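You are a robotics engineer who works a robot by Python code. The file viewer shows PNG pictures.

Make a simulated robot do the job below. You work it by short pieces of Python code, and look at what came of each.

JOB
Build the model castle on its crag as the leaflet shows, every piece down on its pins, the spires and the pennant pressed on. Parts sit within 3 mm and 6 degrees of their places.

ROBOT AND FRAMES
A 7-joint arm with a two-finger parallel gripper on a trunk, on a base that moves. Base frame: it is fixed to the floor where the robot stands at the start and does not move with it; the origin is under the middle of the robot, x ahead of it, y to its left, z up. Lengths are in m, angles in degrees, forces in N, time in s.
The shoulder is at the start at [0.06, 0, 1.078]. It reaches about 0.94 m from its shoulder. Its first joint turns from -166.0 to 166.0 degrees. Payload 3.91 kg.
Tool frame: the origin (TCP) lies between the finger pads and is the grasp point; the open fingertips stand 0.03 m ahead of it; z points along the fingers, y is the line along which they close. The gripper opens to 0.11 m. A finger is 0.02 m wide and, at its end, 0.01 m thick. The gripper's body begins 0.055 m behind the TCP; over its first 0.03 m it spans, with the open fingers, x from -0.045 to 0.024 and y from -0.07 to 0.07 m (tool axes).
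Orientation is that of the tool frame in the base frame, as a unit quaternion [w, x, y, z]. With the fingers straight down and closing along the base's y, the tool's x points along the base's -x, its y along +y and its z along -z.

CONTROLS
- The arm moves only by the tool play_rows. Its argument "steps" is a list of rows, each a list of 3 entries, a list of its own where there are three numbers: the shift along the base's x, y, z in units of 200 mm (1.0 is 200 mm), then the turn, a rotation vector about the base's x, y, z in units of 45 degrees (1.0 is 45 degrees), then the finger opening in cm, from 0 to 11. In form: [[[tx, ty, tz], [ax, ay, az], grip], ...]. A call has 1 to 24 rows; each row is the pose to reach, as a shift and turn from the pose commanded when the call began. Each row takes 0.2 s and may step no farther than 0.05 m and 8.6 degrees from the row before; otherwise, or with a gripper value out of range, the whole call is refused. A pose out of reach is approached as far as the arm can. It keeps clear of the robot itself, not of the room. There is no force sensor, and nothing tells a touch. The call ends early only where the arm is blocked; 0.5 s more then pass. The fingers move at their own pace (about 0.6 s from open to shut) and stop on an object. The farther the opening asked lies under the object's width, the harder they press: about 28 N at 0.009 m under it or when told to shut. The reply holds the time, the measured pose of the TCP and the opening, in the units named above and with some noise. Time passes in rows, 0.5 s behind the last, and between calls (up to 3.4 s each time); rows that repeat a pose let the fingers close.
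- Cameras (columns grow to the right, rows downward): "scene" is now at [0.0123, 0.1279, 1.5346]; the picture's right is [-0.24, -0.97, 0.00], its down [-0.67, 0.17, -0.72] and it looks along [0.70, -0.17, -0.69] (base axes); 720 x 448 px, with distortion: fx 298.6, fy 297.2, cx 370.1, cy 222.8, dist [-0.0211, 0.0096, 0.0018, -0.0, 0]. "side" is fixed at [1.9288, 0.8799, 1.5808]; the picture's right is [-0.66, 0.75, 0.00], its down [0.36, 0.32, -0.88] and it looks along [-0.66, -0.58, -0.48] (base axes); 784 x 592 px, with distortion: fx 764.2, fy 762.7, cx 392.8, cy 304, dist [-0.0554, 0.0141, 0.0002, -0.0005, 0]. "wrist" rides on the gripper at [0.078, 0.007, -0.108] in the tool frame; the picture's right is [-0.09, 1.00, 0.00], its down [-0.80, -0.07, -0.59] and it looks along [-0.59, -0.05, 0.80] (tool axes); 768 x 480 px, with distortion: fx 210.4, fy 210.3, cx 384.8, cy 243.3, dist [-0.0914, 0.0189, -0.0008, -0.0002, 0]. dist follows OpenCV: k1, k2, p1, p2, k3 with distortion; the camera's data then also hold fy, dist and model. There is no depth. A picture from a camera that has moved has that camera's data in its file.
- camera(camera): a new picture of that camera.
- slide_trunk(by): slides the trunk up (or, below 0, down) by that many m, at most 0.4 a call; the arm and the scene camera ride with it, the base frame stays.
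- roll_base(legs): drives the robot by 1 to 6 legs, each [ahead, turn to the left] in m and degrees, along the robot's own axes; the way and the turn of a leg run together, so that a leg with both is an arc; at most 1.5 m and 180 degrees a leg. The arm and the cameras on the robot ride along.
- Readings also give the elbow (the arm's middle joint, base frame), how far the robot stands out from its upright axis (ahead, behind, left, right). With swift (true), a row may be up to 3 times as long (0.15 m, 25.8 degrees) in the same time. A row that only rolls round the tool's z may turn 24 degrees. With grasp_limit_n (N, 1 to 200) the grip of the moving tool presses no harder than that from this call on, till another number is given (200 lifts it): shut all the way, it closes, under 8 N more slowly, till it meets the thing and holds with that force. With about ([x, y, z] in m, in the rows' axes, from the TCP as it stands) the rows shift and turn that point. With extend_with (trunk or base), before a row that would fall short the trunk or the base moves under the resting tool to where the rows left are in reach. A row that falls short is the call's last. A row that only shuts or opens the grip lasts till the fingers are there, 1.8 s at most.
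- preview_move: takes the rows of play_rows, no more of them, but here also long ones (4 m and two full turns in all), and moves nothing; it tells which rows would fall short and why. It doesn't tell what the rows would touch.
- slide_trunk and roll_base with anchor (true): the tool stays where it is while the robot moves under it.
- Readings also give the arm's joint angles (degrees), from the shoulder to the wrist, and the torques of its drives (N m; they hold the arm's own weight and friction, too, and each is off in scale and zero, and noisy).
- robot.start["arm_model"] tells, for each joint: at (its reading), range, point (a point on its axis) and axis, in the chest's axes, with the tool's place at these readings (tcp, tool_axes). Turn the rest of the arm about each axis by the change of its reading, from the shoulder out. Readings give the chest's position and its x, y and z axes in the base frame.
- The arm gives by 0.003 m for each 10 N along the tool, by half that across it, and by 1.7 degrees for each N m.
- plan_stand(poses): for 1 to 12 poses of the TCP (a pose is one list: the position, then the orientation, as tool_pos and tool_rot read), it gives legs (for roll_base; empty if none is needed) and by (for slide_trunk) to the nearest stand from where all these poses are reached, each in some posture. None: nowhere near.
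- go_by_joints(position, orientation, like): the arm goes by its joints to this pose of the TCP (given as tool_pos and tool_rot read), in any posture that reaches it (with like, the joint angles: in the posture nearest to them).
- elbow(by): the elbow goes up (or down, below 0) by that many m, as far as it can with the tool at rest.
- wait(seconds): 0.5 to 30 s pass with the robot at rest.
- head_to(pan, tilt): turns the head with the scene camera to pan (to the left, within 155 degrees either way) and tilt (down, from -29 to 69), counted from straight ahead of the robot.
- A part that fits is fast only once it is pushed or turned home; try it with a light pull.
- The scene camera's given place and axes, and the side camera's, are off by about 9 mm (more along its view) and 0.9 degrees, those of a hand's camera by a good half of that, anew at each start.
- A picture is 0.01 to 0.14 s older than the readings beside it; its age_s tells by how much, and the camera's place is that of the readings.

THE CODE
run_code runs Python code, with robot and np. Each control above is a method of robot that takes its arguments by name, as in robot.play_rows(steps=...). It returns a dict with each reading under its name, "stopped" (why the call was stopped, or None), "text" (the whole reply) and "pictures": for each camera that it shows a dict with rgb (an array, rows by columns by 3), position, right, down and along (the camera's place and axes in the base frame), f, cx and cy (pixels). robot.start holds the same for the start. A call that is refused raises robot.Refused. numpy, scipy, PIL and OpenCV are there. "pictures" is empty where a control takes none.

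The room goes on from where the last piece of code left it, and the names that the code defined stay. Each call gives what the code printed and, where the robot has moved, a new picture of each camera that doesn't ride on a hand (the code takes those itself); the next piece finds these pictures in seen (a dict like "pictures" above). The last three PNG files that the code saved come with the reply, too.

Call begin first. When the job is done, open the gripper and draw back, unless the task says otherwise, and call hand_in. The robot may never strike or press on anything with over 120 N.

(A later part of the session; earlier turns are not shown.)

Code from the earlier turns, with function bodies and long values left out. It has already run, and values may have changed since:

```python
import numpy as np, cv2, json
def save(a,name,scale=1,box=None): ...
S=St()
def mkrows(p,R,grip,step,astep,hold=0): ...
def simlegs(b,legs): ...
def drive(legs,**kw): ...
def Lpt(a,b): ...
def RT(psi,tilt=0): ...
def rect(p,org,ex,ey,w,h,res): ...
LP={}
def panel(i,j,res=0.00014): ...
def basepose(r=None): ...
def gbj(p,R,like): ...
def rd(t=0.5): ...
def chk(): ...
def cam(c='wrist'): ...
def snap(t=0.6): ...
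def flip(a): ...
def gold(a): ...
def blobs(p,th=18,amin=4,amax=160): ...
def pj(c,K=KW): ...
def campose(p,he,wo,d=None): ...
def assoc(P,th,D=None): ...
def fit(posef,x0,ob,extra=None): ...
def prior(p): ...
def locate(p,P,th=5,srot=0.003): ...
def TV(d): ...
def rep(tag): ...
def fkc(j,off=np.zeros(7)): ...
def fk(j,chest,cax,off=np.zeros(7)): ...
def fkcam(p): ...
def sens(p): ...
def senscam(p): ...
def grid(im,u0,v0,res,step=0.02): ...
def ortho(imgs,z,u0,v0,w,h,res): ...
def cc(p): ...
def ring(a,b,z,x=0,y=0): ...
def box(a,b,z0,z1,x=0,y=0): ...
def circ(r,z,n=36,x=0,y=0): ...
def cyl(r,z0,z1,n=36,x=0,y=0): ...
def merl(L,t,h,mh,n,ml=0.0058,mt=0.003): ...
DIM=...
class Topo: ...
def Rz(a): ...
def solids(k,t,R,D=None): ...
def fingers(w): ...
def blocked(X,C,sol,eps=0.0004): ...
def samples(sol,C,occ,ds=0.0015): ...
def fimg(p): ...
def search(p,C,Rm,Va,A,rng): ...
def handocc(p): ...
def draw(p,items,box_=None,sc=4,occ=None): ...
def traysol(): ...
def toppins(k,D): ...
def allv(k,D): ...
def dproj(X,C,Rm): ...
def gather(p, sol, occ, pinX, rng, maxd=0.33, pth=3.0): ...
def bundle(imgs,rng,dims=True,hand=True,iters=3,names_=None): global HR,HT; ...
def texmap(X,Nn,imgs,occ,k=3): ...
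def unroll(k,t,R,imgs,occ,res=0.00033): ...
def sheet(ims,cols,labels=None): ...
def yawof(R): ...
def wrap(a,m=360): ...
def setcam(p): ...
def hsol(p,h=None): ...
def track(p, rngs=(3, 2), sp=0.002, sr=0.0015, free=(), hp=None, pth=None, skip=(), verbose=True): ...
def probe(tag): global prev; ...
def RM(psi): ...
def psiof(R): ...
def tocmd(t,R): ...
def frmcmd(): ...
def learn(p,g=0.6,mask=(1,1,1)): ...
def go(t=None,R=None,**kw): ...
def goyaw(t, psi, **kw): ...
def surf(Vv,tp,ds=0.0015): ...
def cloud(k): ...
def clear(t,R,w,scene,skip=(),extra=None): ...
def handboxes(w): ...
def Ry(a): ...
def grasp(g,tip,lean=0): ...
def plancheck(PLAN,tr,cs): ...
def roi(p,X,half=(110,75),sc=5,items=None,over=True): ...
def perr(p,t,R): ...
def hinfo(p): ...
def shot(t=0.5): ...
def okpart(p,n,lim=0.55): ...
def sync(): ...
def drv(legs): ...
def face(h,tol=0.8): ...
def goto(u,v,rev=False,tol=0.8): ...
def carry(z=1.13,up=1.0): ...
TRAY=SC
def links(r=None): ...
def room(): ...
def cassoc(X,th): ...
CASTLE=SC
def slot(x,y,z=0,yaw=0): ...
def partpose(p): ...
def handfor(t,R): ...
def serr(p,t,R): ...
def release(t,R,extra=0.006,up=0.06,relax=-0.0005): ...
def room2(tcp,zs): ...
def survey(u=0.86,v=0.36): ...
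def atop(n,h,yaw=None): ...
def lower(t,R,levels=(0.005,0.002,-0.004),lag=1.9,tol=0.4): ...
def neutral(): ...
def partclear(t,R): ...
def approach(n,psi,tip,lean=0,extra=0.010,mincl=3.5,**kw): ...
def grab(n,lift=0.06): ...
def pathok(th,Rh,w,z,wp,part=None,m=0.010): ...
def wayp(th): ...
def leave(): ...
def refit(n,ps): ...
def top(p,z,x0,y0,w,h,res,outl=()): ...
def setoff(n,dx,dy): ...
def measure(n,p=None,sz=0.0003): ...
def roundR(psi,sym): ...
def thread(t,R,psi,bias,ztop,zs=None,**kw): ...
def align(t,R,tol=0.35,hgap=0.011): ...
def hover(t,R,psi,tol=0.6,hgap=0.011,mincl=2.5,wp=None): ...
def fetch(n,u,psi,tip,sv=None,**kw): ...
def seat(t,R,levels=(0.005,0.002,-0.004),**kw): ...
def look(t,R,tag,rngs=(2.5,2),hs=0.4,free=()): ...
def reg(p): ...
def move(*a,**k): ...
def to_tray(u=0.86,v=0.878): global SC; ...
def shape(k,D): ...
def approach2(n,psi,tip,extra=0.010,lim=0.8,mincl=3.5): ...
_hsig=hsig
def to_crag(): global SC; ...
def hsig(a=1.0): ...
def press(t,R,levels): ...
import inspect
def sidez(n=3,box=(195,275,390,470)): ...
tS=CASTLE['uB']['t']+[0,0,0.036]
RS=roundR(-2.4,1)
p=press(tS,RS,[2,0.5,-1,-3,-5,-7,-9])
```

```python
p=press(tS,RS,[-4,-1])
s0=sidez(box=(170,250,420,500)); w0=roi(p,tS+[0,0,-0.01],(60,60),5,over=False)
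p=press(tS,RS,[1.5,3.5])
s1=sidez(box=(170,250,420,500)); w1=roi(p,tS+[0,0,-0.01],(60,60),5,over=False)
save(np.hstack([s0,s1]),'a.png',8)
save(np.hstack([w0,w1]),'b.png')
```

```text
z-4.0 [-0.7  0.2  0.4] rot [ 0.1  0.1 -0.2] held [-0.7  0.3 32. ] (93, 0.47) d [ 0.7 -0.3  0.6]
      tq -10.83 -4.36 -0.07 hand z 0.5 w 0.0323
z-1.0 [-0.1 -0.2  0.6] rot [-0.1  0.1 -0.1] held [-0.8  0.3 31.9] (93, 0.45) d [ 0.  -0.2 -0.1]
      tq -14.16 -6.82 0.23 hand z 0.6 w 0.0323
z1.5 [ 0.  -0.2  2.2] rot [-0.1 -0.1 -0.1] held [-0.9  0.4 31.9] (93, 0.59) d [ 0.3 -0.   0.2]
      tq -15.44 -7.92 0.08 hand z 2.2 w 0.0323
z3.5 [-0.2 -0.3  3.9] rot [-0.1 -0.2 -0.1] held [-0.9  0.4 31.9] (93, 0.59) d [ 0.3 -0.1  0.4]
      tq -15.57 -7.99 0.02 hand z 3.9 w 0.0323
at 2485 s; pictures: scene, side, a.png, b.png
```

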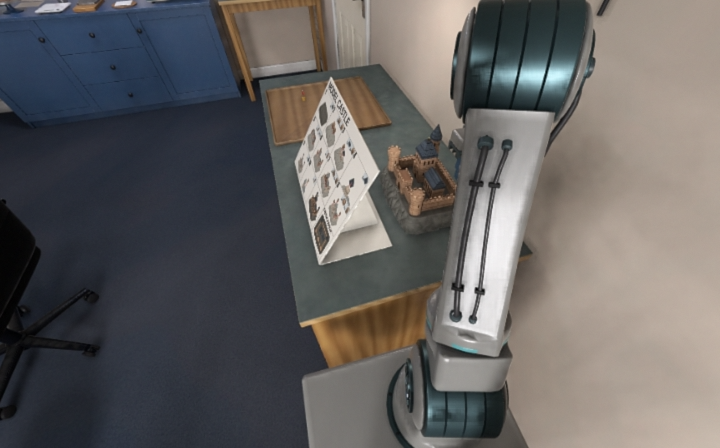

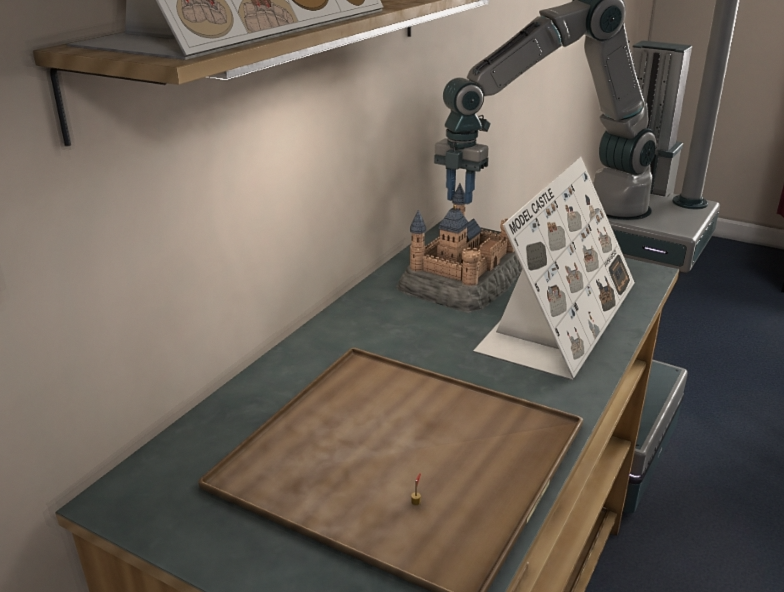

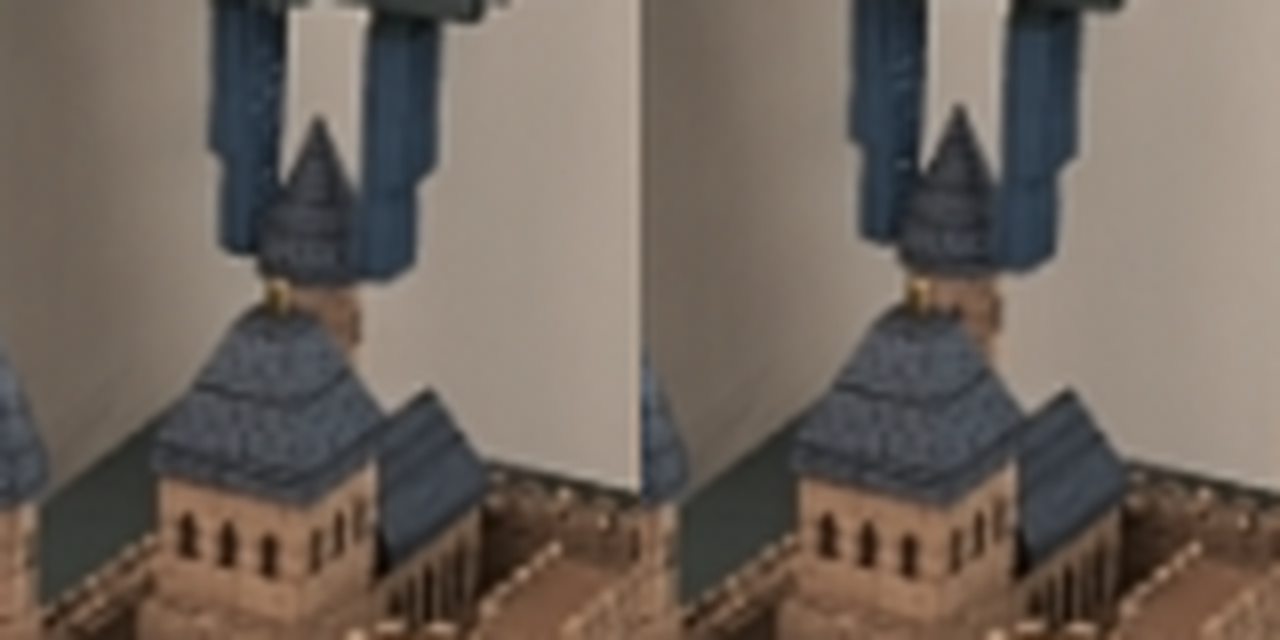

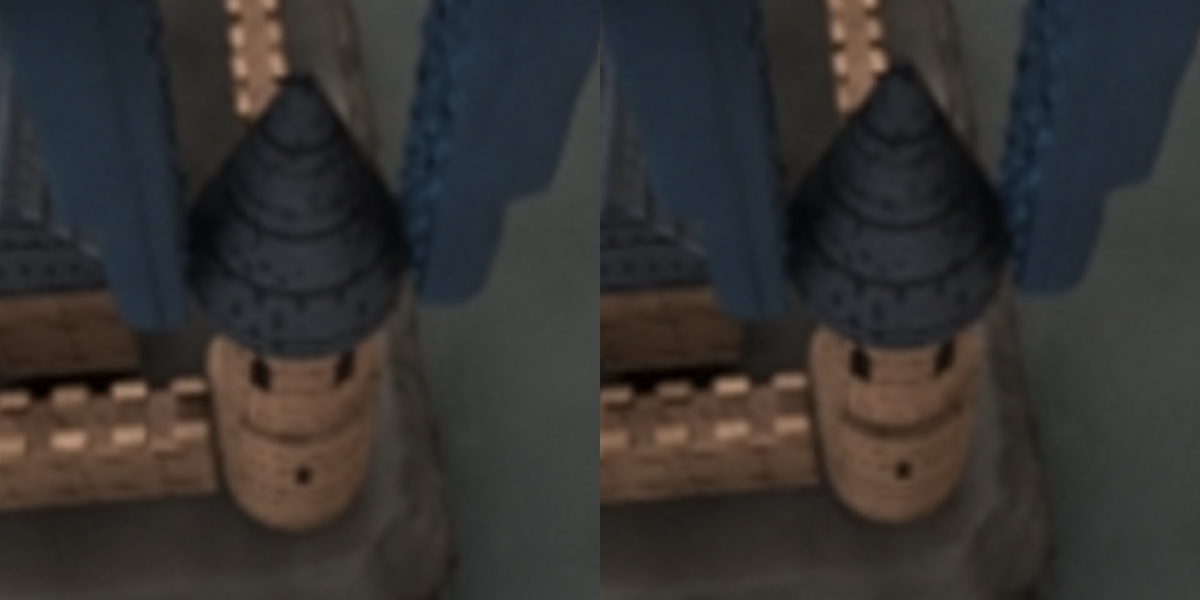

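```python
p=press(tS,RS,[2,0,-3,-6,-2])
p=release(tS,RS,up=0.05,relax=0.0)
print(room())
save(sidez(box=(170,250,420,500)),'a.png',8)
save(roi(p,tS+[0,0,0.0],(130,90),3),'b.png')
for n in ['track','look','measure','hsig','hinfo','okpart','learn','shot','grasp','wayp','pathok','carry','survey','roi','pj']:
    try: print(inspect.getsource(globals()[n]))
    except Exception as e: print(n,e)
```

```text
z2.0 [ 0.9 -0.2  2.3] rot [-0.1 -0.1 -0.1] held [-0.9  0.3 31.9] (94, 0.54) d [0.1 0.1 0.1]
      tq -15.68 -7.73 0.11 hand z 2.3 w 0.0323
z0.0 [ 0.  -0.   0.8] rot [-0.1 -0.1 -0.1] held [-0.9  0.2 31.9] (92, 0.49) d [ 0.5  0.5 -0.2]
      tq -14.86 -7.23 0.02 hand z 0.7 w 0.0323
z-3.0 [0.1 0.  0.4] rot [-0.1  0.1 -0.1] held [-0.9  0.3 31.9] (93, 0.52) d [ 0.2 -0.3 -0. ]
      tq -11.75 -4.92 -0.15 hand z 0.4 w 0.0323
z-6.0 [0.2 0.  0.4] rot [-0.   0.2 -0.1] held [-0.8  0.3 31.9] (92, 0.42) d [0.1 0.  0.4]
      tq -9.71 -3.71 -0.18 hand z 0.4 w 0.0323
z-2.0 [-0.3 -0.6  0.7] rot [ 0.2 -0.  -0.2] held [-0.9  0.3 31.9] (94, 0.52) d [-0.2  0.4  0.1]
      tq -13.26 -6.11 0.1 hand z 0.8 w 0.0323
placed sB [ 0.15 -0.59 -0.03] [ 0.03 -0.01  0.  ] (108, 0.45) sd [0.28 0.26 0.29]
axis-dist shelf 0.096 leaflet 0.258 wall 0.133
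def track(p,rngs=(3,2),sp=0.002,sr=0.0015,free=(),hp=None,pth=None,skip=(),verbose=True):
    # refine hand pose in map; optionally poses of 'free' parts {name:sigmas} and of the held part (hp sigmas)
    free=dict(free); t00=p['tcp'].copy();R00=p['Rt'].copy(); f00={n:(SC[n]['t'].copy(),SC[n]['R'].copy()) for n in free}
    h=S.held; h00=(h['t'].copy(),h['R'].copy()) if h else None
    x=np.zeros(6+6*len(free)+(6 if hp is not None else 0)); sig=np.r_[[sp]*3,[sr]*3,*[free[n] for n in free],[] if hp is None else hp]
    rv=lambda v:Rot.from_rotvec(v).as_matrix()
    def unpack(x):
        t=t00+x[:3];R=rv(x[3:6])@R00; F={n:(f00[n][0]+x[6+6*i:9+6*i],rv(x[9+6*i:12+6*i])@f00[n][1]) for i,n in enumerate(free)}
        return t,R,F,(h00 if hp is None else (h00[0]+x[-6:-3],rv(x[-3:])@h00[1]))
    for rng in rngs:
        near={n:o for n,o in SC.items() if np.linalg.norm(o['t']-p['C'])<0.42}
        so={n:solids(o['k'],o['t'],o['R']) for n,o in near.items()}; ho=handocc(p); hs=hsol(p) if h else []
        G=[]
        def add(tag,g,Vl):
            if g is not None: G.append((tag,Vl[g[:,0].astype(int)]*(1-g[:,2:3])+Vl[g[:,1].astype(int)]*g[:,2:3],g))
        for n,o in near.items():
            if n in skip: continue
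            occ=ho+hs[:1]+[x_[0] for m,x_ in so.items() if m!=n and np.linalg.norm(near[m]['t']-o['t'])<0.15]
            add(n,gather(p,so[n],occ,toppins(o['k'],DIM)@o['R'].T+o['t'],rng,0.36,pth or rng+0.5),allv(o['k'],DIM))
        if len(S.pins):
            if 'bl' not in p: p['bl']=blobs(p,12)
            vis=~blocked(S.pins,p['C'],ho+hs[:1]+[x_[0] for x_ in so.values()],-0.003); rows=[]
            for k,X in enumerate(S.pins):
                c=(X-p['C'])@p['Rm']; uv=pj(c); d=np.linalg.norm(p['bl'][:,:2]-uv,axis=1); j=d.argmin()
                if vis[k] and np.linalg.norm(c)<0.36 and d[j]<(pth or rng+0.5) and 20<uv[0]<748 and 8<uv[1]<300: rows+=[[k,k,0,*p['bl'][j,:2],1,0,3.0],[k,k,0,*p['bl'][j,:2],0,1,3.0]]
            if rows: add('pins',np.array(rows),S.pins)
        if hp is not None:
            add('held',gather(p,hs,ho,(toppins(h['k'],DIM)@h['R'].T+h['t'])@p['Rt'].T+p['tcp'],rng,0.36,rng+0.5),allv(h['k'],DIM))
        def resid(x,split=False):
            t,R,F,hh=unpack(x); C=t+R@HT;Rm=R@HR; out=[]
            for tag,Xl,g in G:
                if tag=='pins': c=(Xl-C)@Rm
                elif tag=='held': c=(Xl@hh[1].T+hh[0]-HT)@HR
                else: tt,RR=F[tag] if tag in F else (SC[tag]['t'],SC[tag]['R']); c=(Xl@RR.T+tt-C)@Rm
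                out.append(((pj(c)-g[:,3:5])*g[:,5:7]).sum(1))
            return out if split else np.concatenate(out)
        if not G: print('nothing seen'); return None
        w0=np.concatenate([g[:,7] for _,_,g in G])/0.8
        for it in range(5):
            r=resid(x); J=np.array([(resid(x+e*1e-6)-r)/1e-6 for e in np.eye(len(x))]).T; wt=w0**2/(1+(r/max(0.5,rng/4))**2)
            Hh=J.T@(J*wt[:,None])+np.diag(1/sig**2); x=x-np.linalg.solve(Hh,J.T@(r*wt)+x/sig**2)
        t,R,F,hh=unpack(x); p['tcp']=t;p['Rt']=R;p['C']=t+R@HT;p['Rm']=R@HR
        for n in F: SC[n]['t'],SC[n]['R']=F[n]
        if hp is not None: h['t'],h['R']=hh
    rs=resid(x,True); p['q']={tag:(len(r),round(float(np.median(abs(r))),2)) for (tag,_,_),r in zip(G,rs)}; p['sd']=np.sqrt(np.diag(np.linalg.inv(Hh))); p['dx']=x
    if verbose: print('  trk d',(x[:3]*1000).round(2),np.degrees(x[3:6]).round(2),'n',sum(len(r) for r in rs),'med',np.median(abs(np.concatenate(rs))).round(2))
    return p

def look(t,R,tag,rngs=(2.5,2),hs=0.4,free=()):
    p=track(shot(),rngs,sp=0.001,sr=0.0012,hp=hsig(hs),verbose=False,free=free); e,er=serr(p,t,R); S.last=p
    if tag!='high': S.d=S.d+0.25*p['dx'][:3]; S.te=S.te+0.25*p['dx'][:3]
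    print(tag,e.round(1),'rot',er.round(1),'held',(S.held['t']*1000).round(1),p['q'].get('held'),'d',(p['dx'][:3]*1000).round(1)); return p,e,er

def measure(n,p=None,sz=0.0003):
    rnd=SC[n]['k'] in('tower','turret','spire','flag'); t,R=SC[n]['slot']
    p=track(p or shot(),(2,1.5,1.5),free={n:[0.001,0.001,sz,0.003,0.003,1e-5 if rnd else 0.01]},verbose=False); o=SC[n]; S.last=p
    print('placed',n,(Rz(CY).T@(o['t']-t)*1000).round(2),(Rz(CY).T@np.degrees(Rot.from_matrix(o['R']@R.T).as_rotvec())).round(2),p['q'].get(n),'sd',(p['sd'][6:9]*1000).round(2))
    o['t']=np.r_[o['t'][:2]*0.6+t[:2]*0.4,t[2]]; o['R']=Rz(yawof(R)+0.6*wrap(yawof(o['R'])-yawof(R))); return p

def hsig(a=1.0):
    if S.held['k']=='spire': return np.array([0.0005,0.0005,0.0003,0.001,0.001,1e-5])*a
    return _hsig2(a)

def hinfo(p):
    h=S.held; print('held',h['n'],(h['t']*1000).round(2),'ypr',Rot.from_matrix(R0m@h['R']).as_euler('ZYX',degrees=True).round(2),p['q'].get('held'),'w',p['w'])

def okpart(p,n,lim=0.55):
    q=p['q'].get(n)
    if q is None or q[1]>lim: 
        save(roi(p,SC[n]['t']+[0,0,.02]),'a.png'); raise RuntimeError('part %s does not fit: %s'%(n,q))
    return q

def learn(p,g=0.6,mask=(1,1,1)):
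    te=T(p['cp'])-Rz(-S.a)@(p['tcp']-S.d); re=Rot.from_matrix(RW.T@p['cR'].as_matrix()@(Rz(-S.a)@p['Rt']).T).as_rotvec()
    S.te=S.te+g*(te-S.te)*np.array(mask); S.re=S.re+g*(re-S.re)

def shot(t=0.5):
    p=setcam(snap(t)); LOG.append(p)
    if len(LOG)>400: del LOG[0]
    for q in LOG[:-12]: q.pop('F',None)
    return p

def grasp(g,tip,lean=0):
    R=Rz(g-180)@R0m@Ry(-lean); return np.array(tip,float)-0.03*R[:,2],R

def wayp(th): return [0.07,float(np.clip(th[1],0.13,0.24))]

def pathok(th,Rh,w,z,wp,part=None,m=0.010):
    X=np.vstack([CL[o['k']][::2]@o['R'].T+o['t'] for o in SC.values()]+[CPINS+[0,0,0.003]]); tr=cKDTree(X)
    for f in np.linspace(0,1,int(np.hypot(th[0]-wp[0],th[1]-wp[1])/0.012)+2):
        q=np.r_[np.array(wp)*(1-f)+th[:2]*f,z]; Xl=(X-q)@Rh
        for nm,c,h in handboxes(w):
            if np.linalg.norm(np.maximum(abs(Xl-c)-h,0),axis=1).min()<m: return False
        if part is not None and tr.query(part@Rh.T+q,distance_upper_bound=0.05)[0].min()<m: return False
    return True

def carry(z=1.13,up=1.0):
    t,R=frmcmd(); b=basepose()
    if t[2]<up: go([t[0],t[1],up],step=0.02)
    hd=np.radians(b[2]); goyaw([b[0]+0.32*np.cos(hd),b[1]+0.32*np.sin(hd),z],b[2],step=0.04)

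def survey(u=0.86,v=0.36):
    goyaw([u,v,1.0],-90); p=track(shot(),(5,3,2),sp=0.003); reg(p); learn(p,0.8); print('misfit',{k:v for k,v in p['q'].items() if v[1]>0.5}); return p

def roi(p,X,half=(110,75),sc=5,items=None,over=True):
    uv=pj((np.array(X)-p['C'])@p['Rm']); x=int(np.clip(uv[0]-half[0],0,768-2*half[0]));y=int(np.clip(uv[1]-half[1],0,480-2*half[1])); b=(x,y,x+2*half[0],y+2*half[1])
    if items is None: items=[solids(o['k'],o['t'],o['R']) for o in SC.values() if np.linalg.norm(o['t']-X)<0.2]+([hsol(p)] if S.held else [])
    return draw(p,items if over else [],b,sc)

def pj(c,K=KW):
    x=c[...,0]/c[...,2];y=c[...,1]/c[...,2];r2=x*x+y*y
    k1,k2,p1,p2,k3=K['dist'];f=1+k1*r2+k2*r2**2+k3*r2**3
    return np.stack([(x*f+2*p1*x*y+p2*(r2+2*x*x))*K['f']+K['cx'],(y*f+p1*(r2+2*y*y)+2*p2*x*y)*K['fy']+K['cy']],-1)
at 2496 s; pictures: scene, side, a.png, b.png
```

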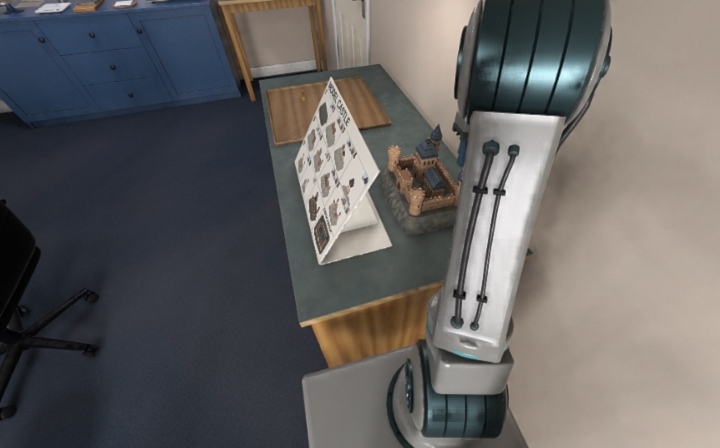

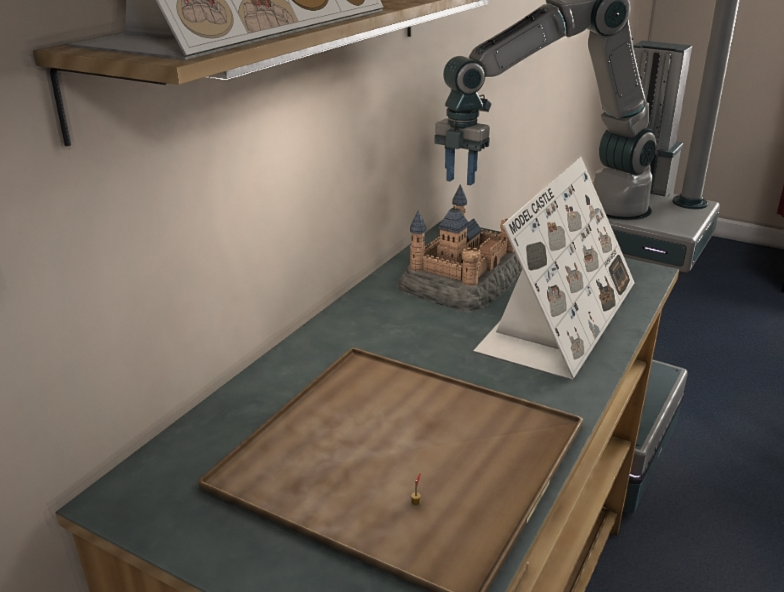

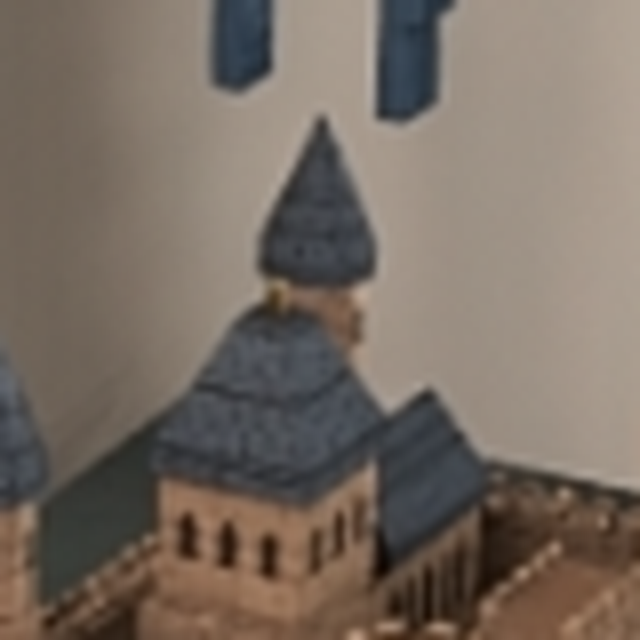

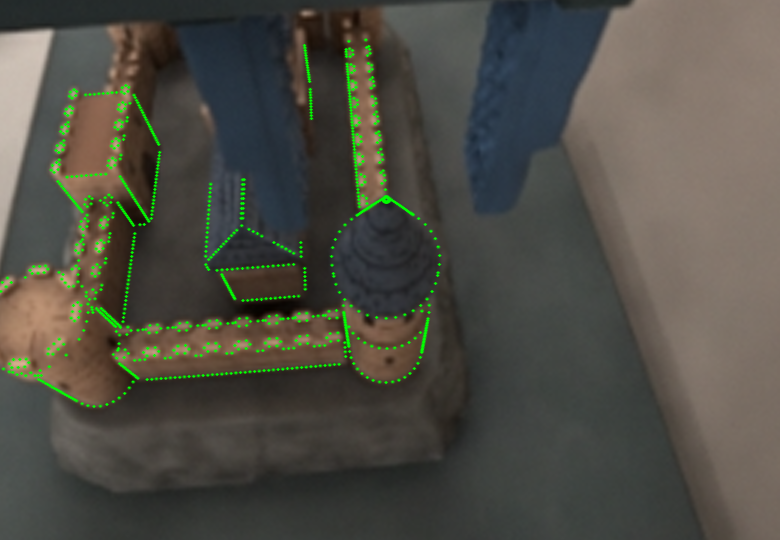

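```python
to_tray(0.90,0.878); neutral()
import os
print([f for f in os.listdir('.')][:80])
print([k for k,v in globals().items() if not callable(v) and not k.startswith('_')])
print(DIM)
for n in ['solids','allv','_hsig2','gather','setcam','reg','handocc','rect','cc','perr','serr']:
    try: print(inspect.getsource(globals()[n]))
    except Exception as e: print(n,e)
```

```text
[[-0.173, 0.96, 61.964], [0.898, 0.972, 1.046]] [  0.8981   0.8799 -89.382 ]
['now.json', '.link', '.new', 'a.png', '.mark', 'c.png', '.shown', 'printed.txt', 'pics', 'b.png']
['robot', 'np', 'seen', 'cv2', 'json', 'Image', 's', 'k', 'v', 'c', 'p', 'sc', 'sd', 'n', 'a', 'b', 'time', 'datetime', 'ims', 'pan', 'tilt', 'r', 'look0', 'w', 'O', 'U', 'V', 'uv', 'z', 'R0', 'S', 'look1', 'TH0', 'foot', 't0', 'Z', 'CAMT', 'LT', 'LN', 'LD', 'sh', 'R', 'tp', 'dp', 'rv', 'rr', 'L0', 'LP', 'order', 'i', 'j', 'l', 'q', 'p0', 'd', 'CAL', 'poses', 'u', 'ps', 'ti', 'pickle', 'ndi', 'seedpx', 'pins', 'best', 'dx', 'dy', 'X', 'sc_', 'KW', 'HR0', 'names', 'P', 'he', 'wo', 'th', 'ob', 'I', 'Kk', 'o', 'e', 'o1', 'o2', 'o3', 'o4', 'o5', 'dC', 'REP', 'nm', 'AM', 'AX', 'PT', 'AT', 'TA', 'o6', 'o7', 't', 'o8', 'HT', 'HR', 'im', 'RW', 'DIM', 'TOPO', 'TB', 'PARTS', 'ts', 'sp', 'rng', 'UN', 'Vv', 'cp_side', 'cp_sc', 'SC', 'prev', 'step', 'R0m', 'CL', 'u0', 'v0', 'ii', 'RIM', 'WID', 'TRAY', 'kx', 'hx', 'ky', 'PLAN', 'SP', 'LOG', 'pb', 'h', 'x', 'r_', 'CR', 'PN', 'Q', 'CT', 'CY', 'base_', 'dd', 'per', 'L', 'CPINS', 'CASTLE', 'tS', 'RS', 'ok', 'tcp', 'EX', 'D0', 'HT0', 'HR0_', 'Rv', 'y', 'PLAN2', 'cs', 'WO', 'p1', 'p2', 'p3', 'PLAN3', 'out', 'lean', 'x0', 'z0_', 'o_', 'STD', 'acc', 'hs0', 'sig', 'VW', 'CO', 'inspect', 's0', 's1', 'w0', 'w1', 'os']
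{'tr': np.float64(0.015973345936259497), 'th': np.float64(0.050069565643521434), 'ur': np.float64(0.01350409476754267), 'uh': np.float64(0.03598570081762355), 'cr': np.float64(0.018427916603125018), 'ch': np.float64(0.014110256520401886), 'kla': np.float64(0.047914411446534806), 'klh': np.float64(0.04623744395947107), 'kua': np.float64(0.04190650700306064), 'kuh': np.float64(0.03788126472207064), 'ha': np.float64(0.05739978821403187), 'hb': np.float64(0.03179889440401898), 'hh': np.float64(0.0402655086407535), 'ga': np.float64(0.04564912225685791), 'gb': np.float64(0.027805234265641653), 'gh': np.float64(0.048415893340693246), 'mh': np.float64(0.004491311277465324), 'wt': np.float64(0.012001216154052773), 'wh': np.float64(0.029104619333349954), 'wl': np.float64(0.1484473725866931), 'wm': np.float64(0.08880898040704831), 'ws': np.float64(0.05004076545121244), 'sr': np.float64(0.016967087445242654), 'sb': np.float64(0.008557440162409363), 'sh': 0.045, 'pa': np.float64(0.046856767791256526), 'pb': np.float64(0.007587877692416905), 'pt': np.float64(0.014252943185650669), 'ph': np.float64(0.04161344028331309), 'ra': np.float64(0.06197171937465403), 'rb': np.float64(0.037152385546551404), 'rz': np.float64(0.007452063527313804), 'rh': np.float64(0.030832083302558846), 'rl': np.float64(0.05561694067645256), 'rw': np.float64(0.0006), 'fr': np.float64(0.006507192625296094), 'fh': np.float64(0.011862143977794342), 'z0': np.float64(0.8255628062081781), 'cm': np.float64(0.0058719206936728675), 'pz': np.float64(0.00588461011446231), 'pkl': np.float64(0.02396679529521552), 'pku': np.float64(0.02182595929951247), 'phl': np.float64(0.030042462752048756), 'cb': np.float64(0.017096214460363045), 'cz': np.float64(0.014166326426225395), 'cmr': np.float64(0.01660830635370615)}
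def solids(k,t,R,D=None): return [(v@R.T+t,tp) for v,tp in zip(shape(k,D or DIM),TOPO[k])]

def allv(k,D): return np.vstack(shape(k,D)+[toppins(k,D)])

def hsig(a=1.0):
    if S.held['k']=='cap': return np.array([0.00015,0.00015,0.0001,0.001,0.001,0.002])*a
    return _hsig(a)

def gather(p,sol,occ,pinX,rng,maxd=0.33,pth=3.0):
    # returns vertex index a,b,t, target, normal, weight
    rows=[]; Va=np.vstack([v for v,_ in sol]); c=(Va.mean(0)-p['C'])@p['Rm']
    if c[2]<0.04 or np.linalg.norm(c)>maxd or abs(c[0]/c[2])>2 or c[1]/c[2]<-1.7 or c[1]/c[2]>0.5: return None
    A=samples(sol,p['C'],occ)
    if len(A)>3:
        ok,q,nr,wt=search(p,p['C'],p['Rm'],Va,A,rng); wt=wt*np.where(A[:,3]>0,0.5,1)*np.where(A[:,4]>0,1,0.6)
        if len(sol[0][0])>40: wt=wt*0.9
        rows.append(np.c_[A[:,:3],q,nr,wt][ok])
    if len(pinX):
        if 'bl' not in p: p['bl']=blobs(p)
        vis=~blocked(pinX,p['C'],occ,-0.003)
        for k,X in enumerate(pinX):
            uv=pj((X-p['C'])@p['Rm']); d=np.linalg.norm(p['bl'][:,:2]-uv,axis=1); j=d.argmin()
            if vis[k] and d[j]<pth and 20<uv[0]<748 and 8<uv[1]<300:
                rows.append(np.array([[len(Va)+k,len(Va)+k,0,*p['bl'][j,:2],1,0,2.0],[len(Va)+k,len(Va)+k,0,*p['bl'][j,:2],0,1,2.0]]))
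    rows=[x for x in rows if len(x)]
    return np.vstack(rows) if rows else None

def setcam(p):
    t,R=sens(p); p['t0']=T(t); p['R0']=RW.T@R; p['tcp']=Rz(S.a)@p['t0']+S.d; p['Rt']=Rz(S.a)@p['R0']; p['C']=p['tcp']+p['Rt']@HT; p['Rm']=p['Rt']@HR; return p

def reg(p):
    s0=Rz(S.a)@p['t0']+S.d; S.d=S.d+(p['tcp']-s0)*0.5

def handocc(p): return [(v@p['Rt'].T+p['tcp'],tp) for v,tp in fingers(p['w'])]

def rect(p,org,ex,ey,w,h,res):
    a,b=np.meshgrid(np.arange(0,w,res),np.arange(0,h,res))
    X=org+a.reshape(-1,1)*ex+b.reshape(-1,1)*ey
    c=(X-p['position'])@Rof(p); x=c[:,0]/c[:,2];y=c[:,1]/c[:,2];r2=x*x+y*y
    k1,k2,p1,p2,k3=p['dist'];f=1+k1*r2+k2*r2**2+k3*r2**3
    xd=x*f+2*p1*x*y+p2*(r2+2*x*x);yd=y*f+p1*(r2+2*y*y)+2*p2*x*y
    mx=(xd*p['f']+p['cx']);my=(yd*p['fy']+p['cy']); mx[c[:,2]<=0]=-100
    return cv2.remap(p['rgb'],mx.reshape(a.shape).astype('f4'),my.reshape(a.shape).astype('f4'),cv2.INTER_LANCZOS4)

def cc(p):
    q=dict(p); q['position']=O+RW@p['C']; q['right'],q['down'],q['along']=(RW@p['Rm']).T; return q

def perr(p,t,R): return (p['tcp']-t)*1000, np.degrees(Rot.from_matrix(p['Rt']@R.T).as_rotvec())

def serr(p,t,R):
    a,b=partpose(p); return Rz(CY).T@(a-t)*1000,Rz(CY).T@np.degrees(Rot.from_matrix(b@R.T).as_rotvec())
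at 2524 s; pictures: scene, side
```

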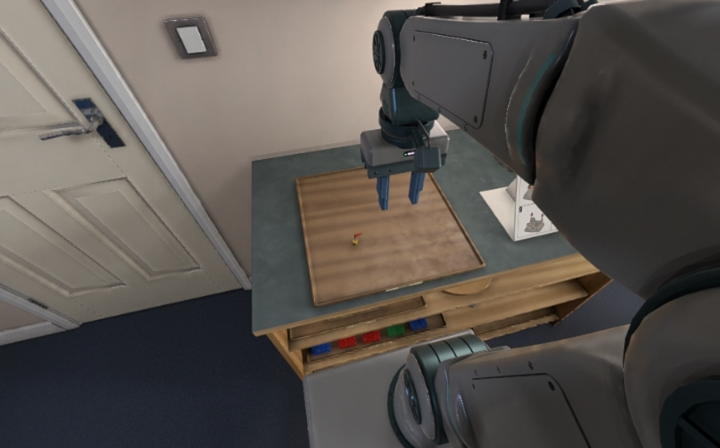

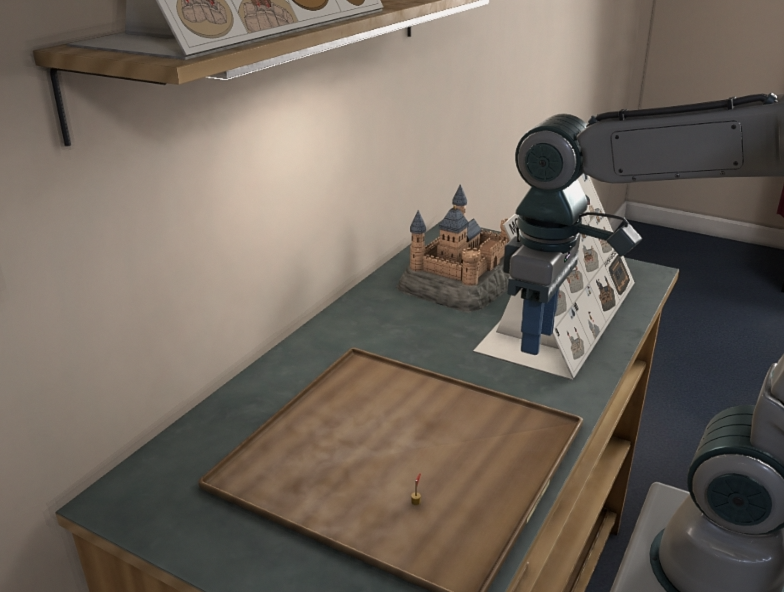

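```python
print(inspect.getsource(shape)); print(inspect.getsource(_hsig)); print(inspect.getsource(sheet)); print(type(LP), (LP.keys() if isinstance(LP,dict) else len(LP)))
F0=TRAY['flag']['t'].copy(); S.grip=5.0
FV=[]
for psi in (-90,-45,11):
    t=F0+[0,0,0.0]; t[2]=0.915
    goyaw([t[0],t[1],0.96],psi,step=0.02); go(t,RM(psi),step=0.012)
    p=shot(); FV.append(p); print(psi,p['tcp'],S.r['joint angles'])
save(np.hstack([roi(p,F0+[0,0,0.02],(40,40),6) for p in FV]),'a.png')
```

```text
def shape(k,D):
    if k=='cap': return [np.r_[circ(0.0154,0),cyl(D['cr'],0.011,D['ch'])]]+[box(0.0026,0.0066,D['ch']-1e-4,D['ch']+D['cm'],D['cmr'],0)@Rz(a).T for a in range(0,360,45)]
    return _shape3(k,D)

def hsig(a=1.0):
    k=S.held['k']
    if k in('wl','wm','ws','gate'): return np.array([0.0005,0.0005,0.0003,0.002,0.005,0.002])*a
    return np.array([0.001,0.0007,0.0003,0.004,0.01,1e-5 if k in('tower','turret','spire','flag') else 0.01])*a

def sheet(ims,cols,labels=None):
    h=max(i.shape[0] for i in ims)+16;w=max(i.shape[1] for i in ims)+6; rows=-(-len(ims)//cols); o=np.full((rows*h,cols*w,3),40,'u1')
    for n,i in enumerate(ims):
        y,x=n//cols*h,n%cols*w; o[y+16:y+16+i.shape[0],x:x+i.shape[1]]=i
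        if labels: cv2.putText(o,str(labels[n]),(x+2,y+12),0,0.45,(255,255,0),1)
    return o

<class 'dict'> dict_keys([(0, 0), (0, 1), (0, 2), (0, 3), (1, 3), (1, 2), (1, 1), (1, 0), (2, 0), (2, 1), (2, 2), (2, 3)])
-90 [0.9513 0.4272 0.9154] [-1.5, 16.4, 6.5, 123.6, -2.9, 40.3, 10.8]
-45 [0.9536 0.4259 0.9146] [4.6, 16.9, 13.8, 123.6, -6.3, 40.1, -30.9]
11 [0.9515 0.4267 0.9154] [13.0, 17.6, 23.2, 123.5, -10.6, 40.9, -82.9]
at 2536 s; pictures: scene, side, a.png
```

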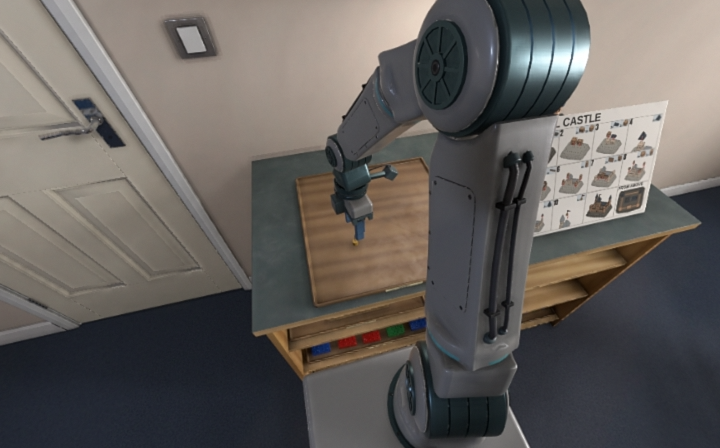

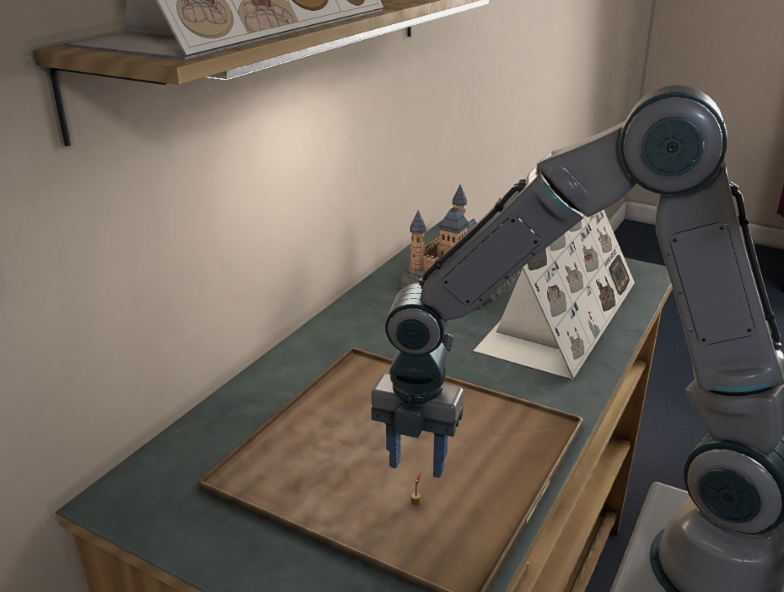

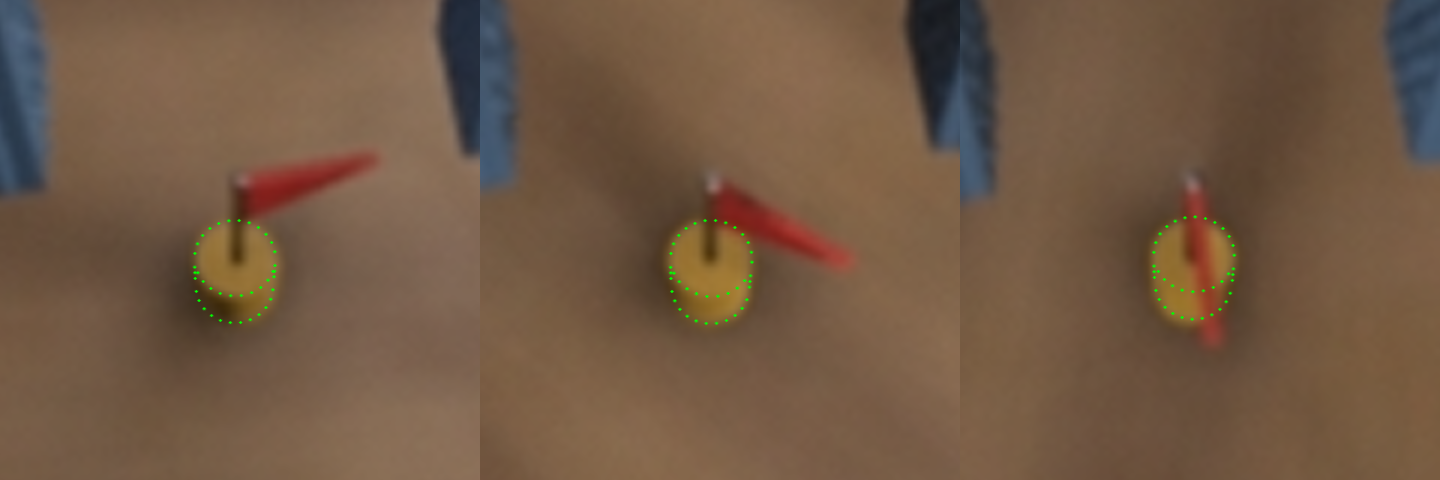

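```python
from scipy.optimize import least_squares
def redmap(im):
    f=im.astype(float)+1; return (f[...,0]-f[...,1])/(f[...,0]+f[...,1])
def flagpts(x):
    a,L,z1,z2,zt,th=x[:6]; d=np.array([np.cos(a),np.sin(a),0]); n=np.array([-d[1],d[0],0])
    P=[d*r+np.array([0,0,z])+n*s*th/2 for r,z in((0.001,z1),(0.001,z2),(L,zt+0.0003),(L,zt-0.0003)) for s in(-1,1)]
    return np.array(P)
def rendmask(uv,b,ss=8,bl=0.8):
    m=np.zeros(((b[3]-b[1])*ss,(b[2]-b[0])*ss),'u1'); q=((uv-[b[0],b[1]]+0.5)*ss-0.5)
    cv2.fillConvexPoly(m,cv2.convexHull(np.round(q*16).astype('i4')),255,cv2.LINE_AA,4)
    m=cv2.GaussianBlur(m.astype('f4')/255,(0,0),bl*ss); return cv2.resize(m,(b[2]-b[0],b[3]-b[1]),interpolation=cv2.INTER_AREA)
def fitflag(views,x0,free,verbose=True):
    # views: (p, base point in map, R of frame in which yaw is measured)
    dat=[]
    for p,t,R in views:
        uv=pj((flagpts(x0)@R.T+t-p['C'])@p['Rm']); b=(int(uv[:,0].min()-6),int(uv[:,1].min()-6),int(uv[:,0].max()+7),int(uv[:,1].max()+7))
        dat.append((p,t,R,b,redmap(p['rgb'][b[1]:b[3],b[0]:b[2]])))
    sc=np.array([0.02,0.001,0.001,0.001,0.001,0.0005])
    def res(y):
        x=np.array(x0,float); x[free]+=y*sc[free]; out=[]
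        for p,t,R,b,rm in dat:
            m=rendmask(pj((flagpts(x)@R.T+t-p['C'])@p['Rm']),b).ravel(); A=np.c_[m,np.ones_like(m)]
            out.append(rm.ravel()-A@np.linalg.lstsq(A,rm.ravel(),rcond=None)[0])
        return np.concatenate(out)
    def jac(y): return np.array([(res(y+e*0.2)-res(y-e*0.2))/0.4 for e in np.eye(len(y))]).T
    r=least_squares(res,np.zeros(len(free)),jac=jac,max_nfev=30); x=np.array(x0,float); x[free]+=r.x*sc[free]
    if verbose: print('yaw %.2f'%np.degrees(x[0]),(x[1:]*1000).round(2),'rms',r.fun.std().round(4))
    return x
for p in FV:
    track(p,(2,1.5),sp=0.0008,sr=0.0005); print(p['q'])
FX=fitflag([(p,F0,np.eye(3)) for p in FV],[np.radians(191),0.02,0.029,0.041,0.036,0.0015],[0,1,2,3,4,5])
for p in FV: fitflag([(p,F0,np.eye(3))],FX,[0])
def flagroi(p,t,R,x,half=36,sc=6):
    uv0=pj((t+[0,0,0.025]-p['C'])@p['Rm']).astype(int); x0,y0=uv0-half
    im=cv2.resize(p['rgb'][y0:y0+2*half,x0:x0+2*half],None,fx=sc,fy=sc,interpolation=cv2.INTER_CUBIC).copy()
    for u in pj((flagpts(x)@R.T+t-p['C'])@p['Rm']): cv2.circle(im,tuple(np.round((u-[x0,y0]+0.5)*sc-0.5).astype(int).tolist()),1,(0,255,0),-1)
    return im
save(np.hstack([flagroi(p,F0,np.eye(3),FX) for p in FV]),'a.png')
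print({k:(type(v),getattr(v,'shape',None)) for k,v in LP.items()})
```

```text
  trk d [ 0.48 -0.19  0.01] [-0. -0.  0.] n 41 med 0.15
{'flag': (41, 0.15)}
  trk d [-0.03 -0.08  0.01] [ 0. -0. -0.] n 40 med 0.14
{'flag': (40, 0.14)}
  trk d [ 0.4  -0.28  0.15] [-0. -0. -0.] n 37 med 0.15
{'flag': (37, 0.15)}
yaw 193.28 [21.25 27.38 37.4  32.71  1.94] rms 0.0227
yaw 193.72 [21.25 27.38 37.4  32.71  1.94] rms 0.0231
yaw 193.28 [21.25 27.38 37.4  32.71  1.94] rms 0.0187
yaw 192.80 [21.25 27.38 37.4  32.71  1.94] rms 0.024
{(0, 0): (<class 'dict'>, None), (0, 1): (<class 'dict'>, None), (0, 2): (<class 'dict'>, None), (0, 3): (<class 'dict'>, None), (1, 3): (<class 'dict'>, None), (1, 2): (<class 'dict'>, None), (1, 1): (<class 'dict'>, None), (1, 0): (<class 'dict'>, None), (2, 0): (<class 'dict'>, None), (2, 1): (<class 'dict'>, None), (2, 2): (<class 'dict'>, None), (2, 3): (<class 'dict'>, None)}
at 2536 s; pictures: a.png
```

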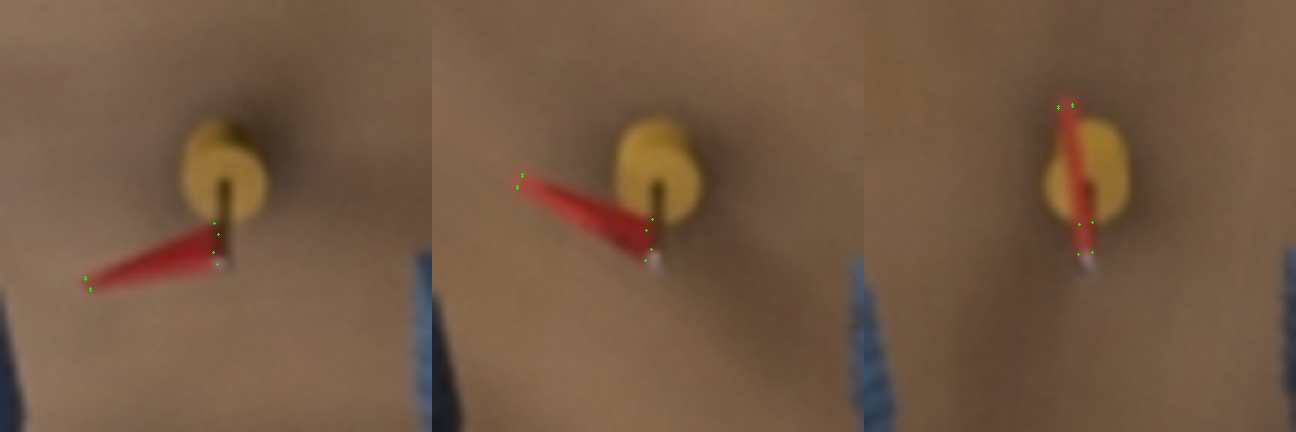

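```python
TRAY['flag']['R']=Rz(np.degrees(FX[0]))
print(LP[(2,1)].keys())
ims=[]
for k in [(2,1),(2,2),(2,3)]:
    im=LP[k]['rgb']; ims.append(im[::-1,::-1])
save(np.vstack(ims[:2]),'a.png',1.4)
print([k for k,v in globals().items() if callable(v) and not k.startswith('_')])
```

```text
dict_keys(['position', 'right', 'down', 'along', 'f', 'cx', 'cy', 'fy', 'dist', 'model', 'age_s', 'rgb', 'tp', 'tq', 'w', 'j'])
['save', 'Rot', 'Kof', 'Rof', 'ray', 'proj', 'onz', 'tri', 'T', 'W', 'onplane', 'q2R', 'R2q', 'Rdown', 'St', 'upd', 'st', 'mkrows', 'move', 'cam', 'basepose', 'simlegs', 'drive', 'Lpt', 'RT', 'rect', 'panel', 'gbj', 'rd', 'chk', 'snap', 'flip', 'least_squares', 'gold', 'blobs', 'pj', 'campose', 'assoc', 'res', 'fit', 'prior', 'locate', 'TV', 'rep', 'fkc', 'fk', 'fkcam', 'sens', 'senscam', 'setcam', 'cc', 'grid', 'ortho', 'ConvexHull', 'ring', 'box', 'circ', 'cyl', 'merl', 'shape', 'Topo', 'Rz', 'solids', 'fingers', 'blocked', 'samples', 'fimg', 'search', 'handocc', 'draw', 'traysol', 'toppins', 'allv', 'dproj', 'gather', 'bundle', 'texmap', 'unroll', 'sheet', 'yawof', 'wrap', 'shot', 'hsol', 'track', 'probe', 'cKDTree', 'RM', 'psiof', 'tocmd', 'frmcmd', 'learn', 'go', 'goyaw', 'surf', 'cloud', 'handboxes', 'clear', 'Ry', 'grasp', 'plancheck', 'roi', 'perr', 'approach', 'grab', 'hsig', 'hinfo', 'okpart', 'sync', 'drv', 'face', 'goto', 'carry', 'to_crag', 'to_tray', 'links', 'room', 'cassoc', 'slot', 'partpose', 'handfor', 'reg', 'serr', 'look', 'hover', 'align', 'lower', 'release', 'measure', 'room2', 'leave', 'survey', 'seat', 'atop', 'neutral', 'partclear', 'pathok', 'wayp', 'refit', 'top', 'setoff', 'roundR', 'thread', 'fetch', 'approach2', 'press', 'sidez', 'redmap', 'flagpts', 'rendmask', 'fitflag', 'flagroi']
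at 2536 s; pictures: a.png
```

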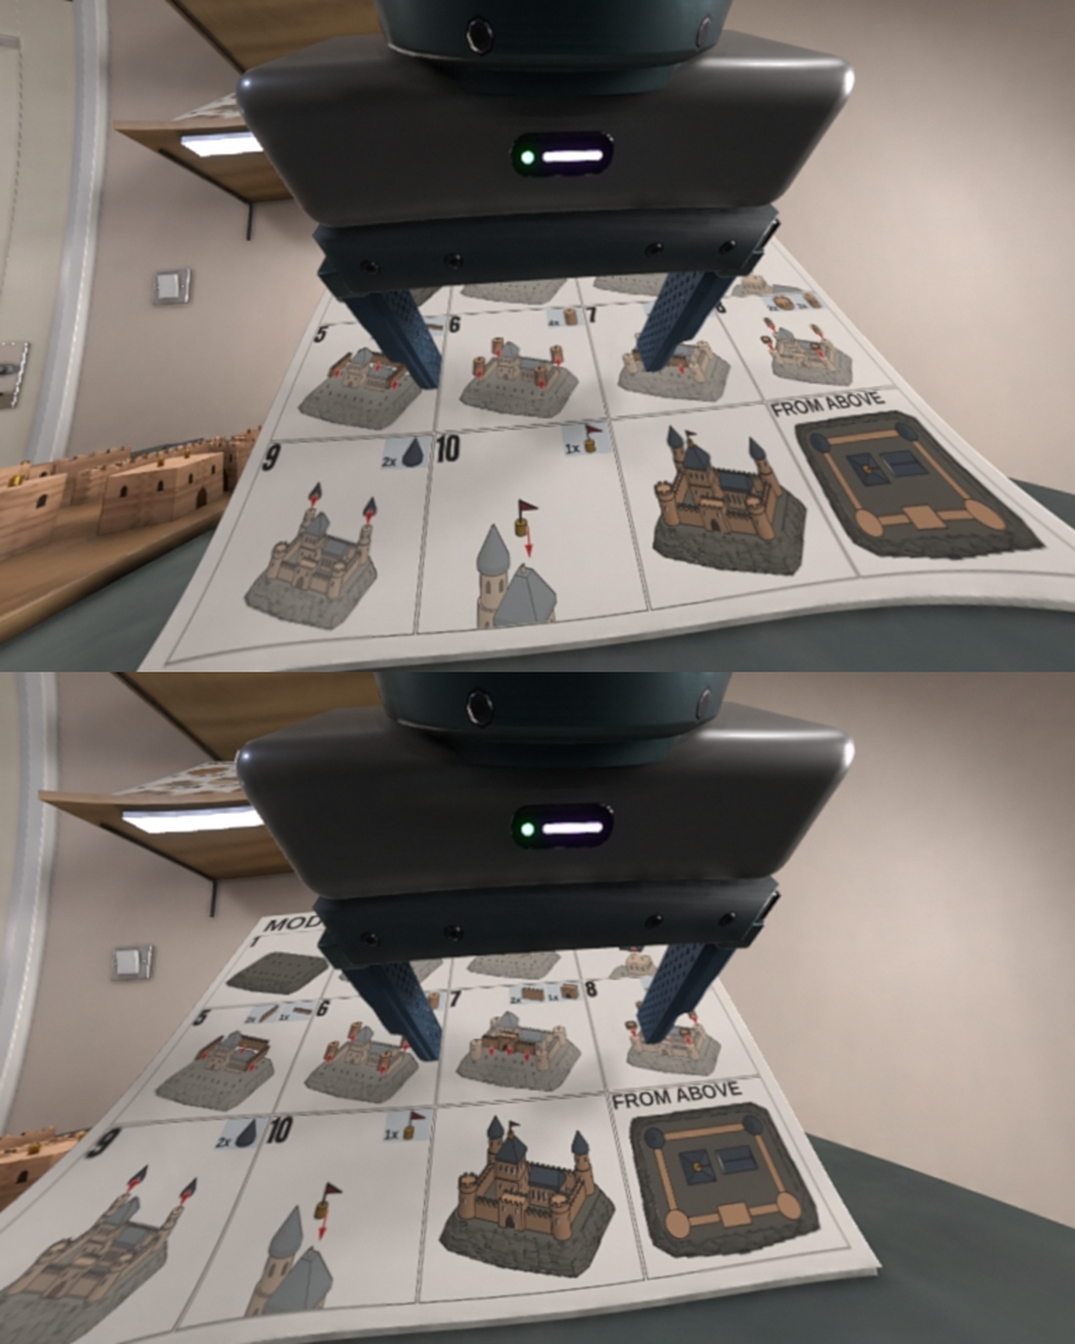

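```python
im=LP[(2,3)]['rgb'][::-1,::-1]
save(im,'a.png',1.4)
try:
    save(panel(LP[(2,3)],2,3),'b.png')
except Exception as e: print(e)
```

```text
unsupported operand type(s) for *: 'float' and 'dict'
at 2536 s; pictures: a.png
```

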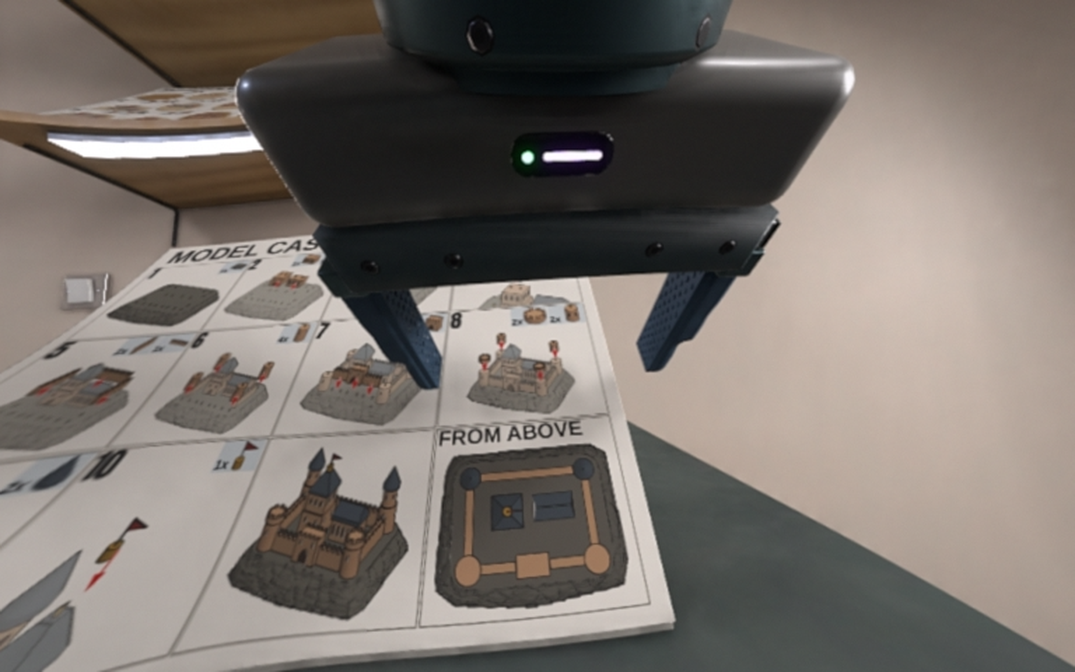

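```python
a=panel(2,3,0.0001); save(a,'a.png')
h_,w_=a.shape[:2]; save(np.clip(a[int(h_*.3):int(h_*.62),int(w_*.2):int(w_*.8)].astype(float)*1.8,0,255).astype('u1'),'b.png',2)
```

```text
at 2536 s; pictures: a.png, b.png
```

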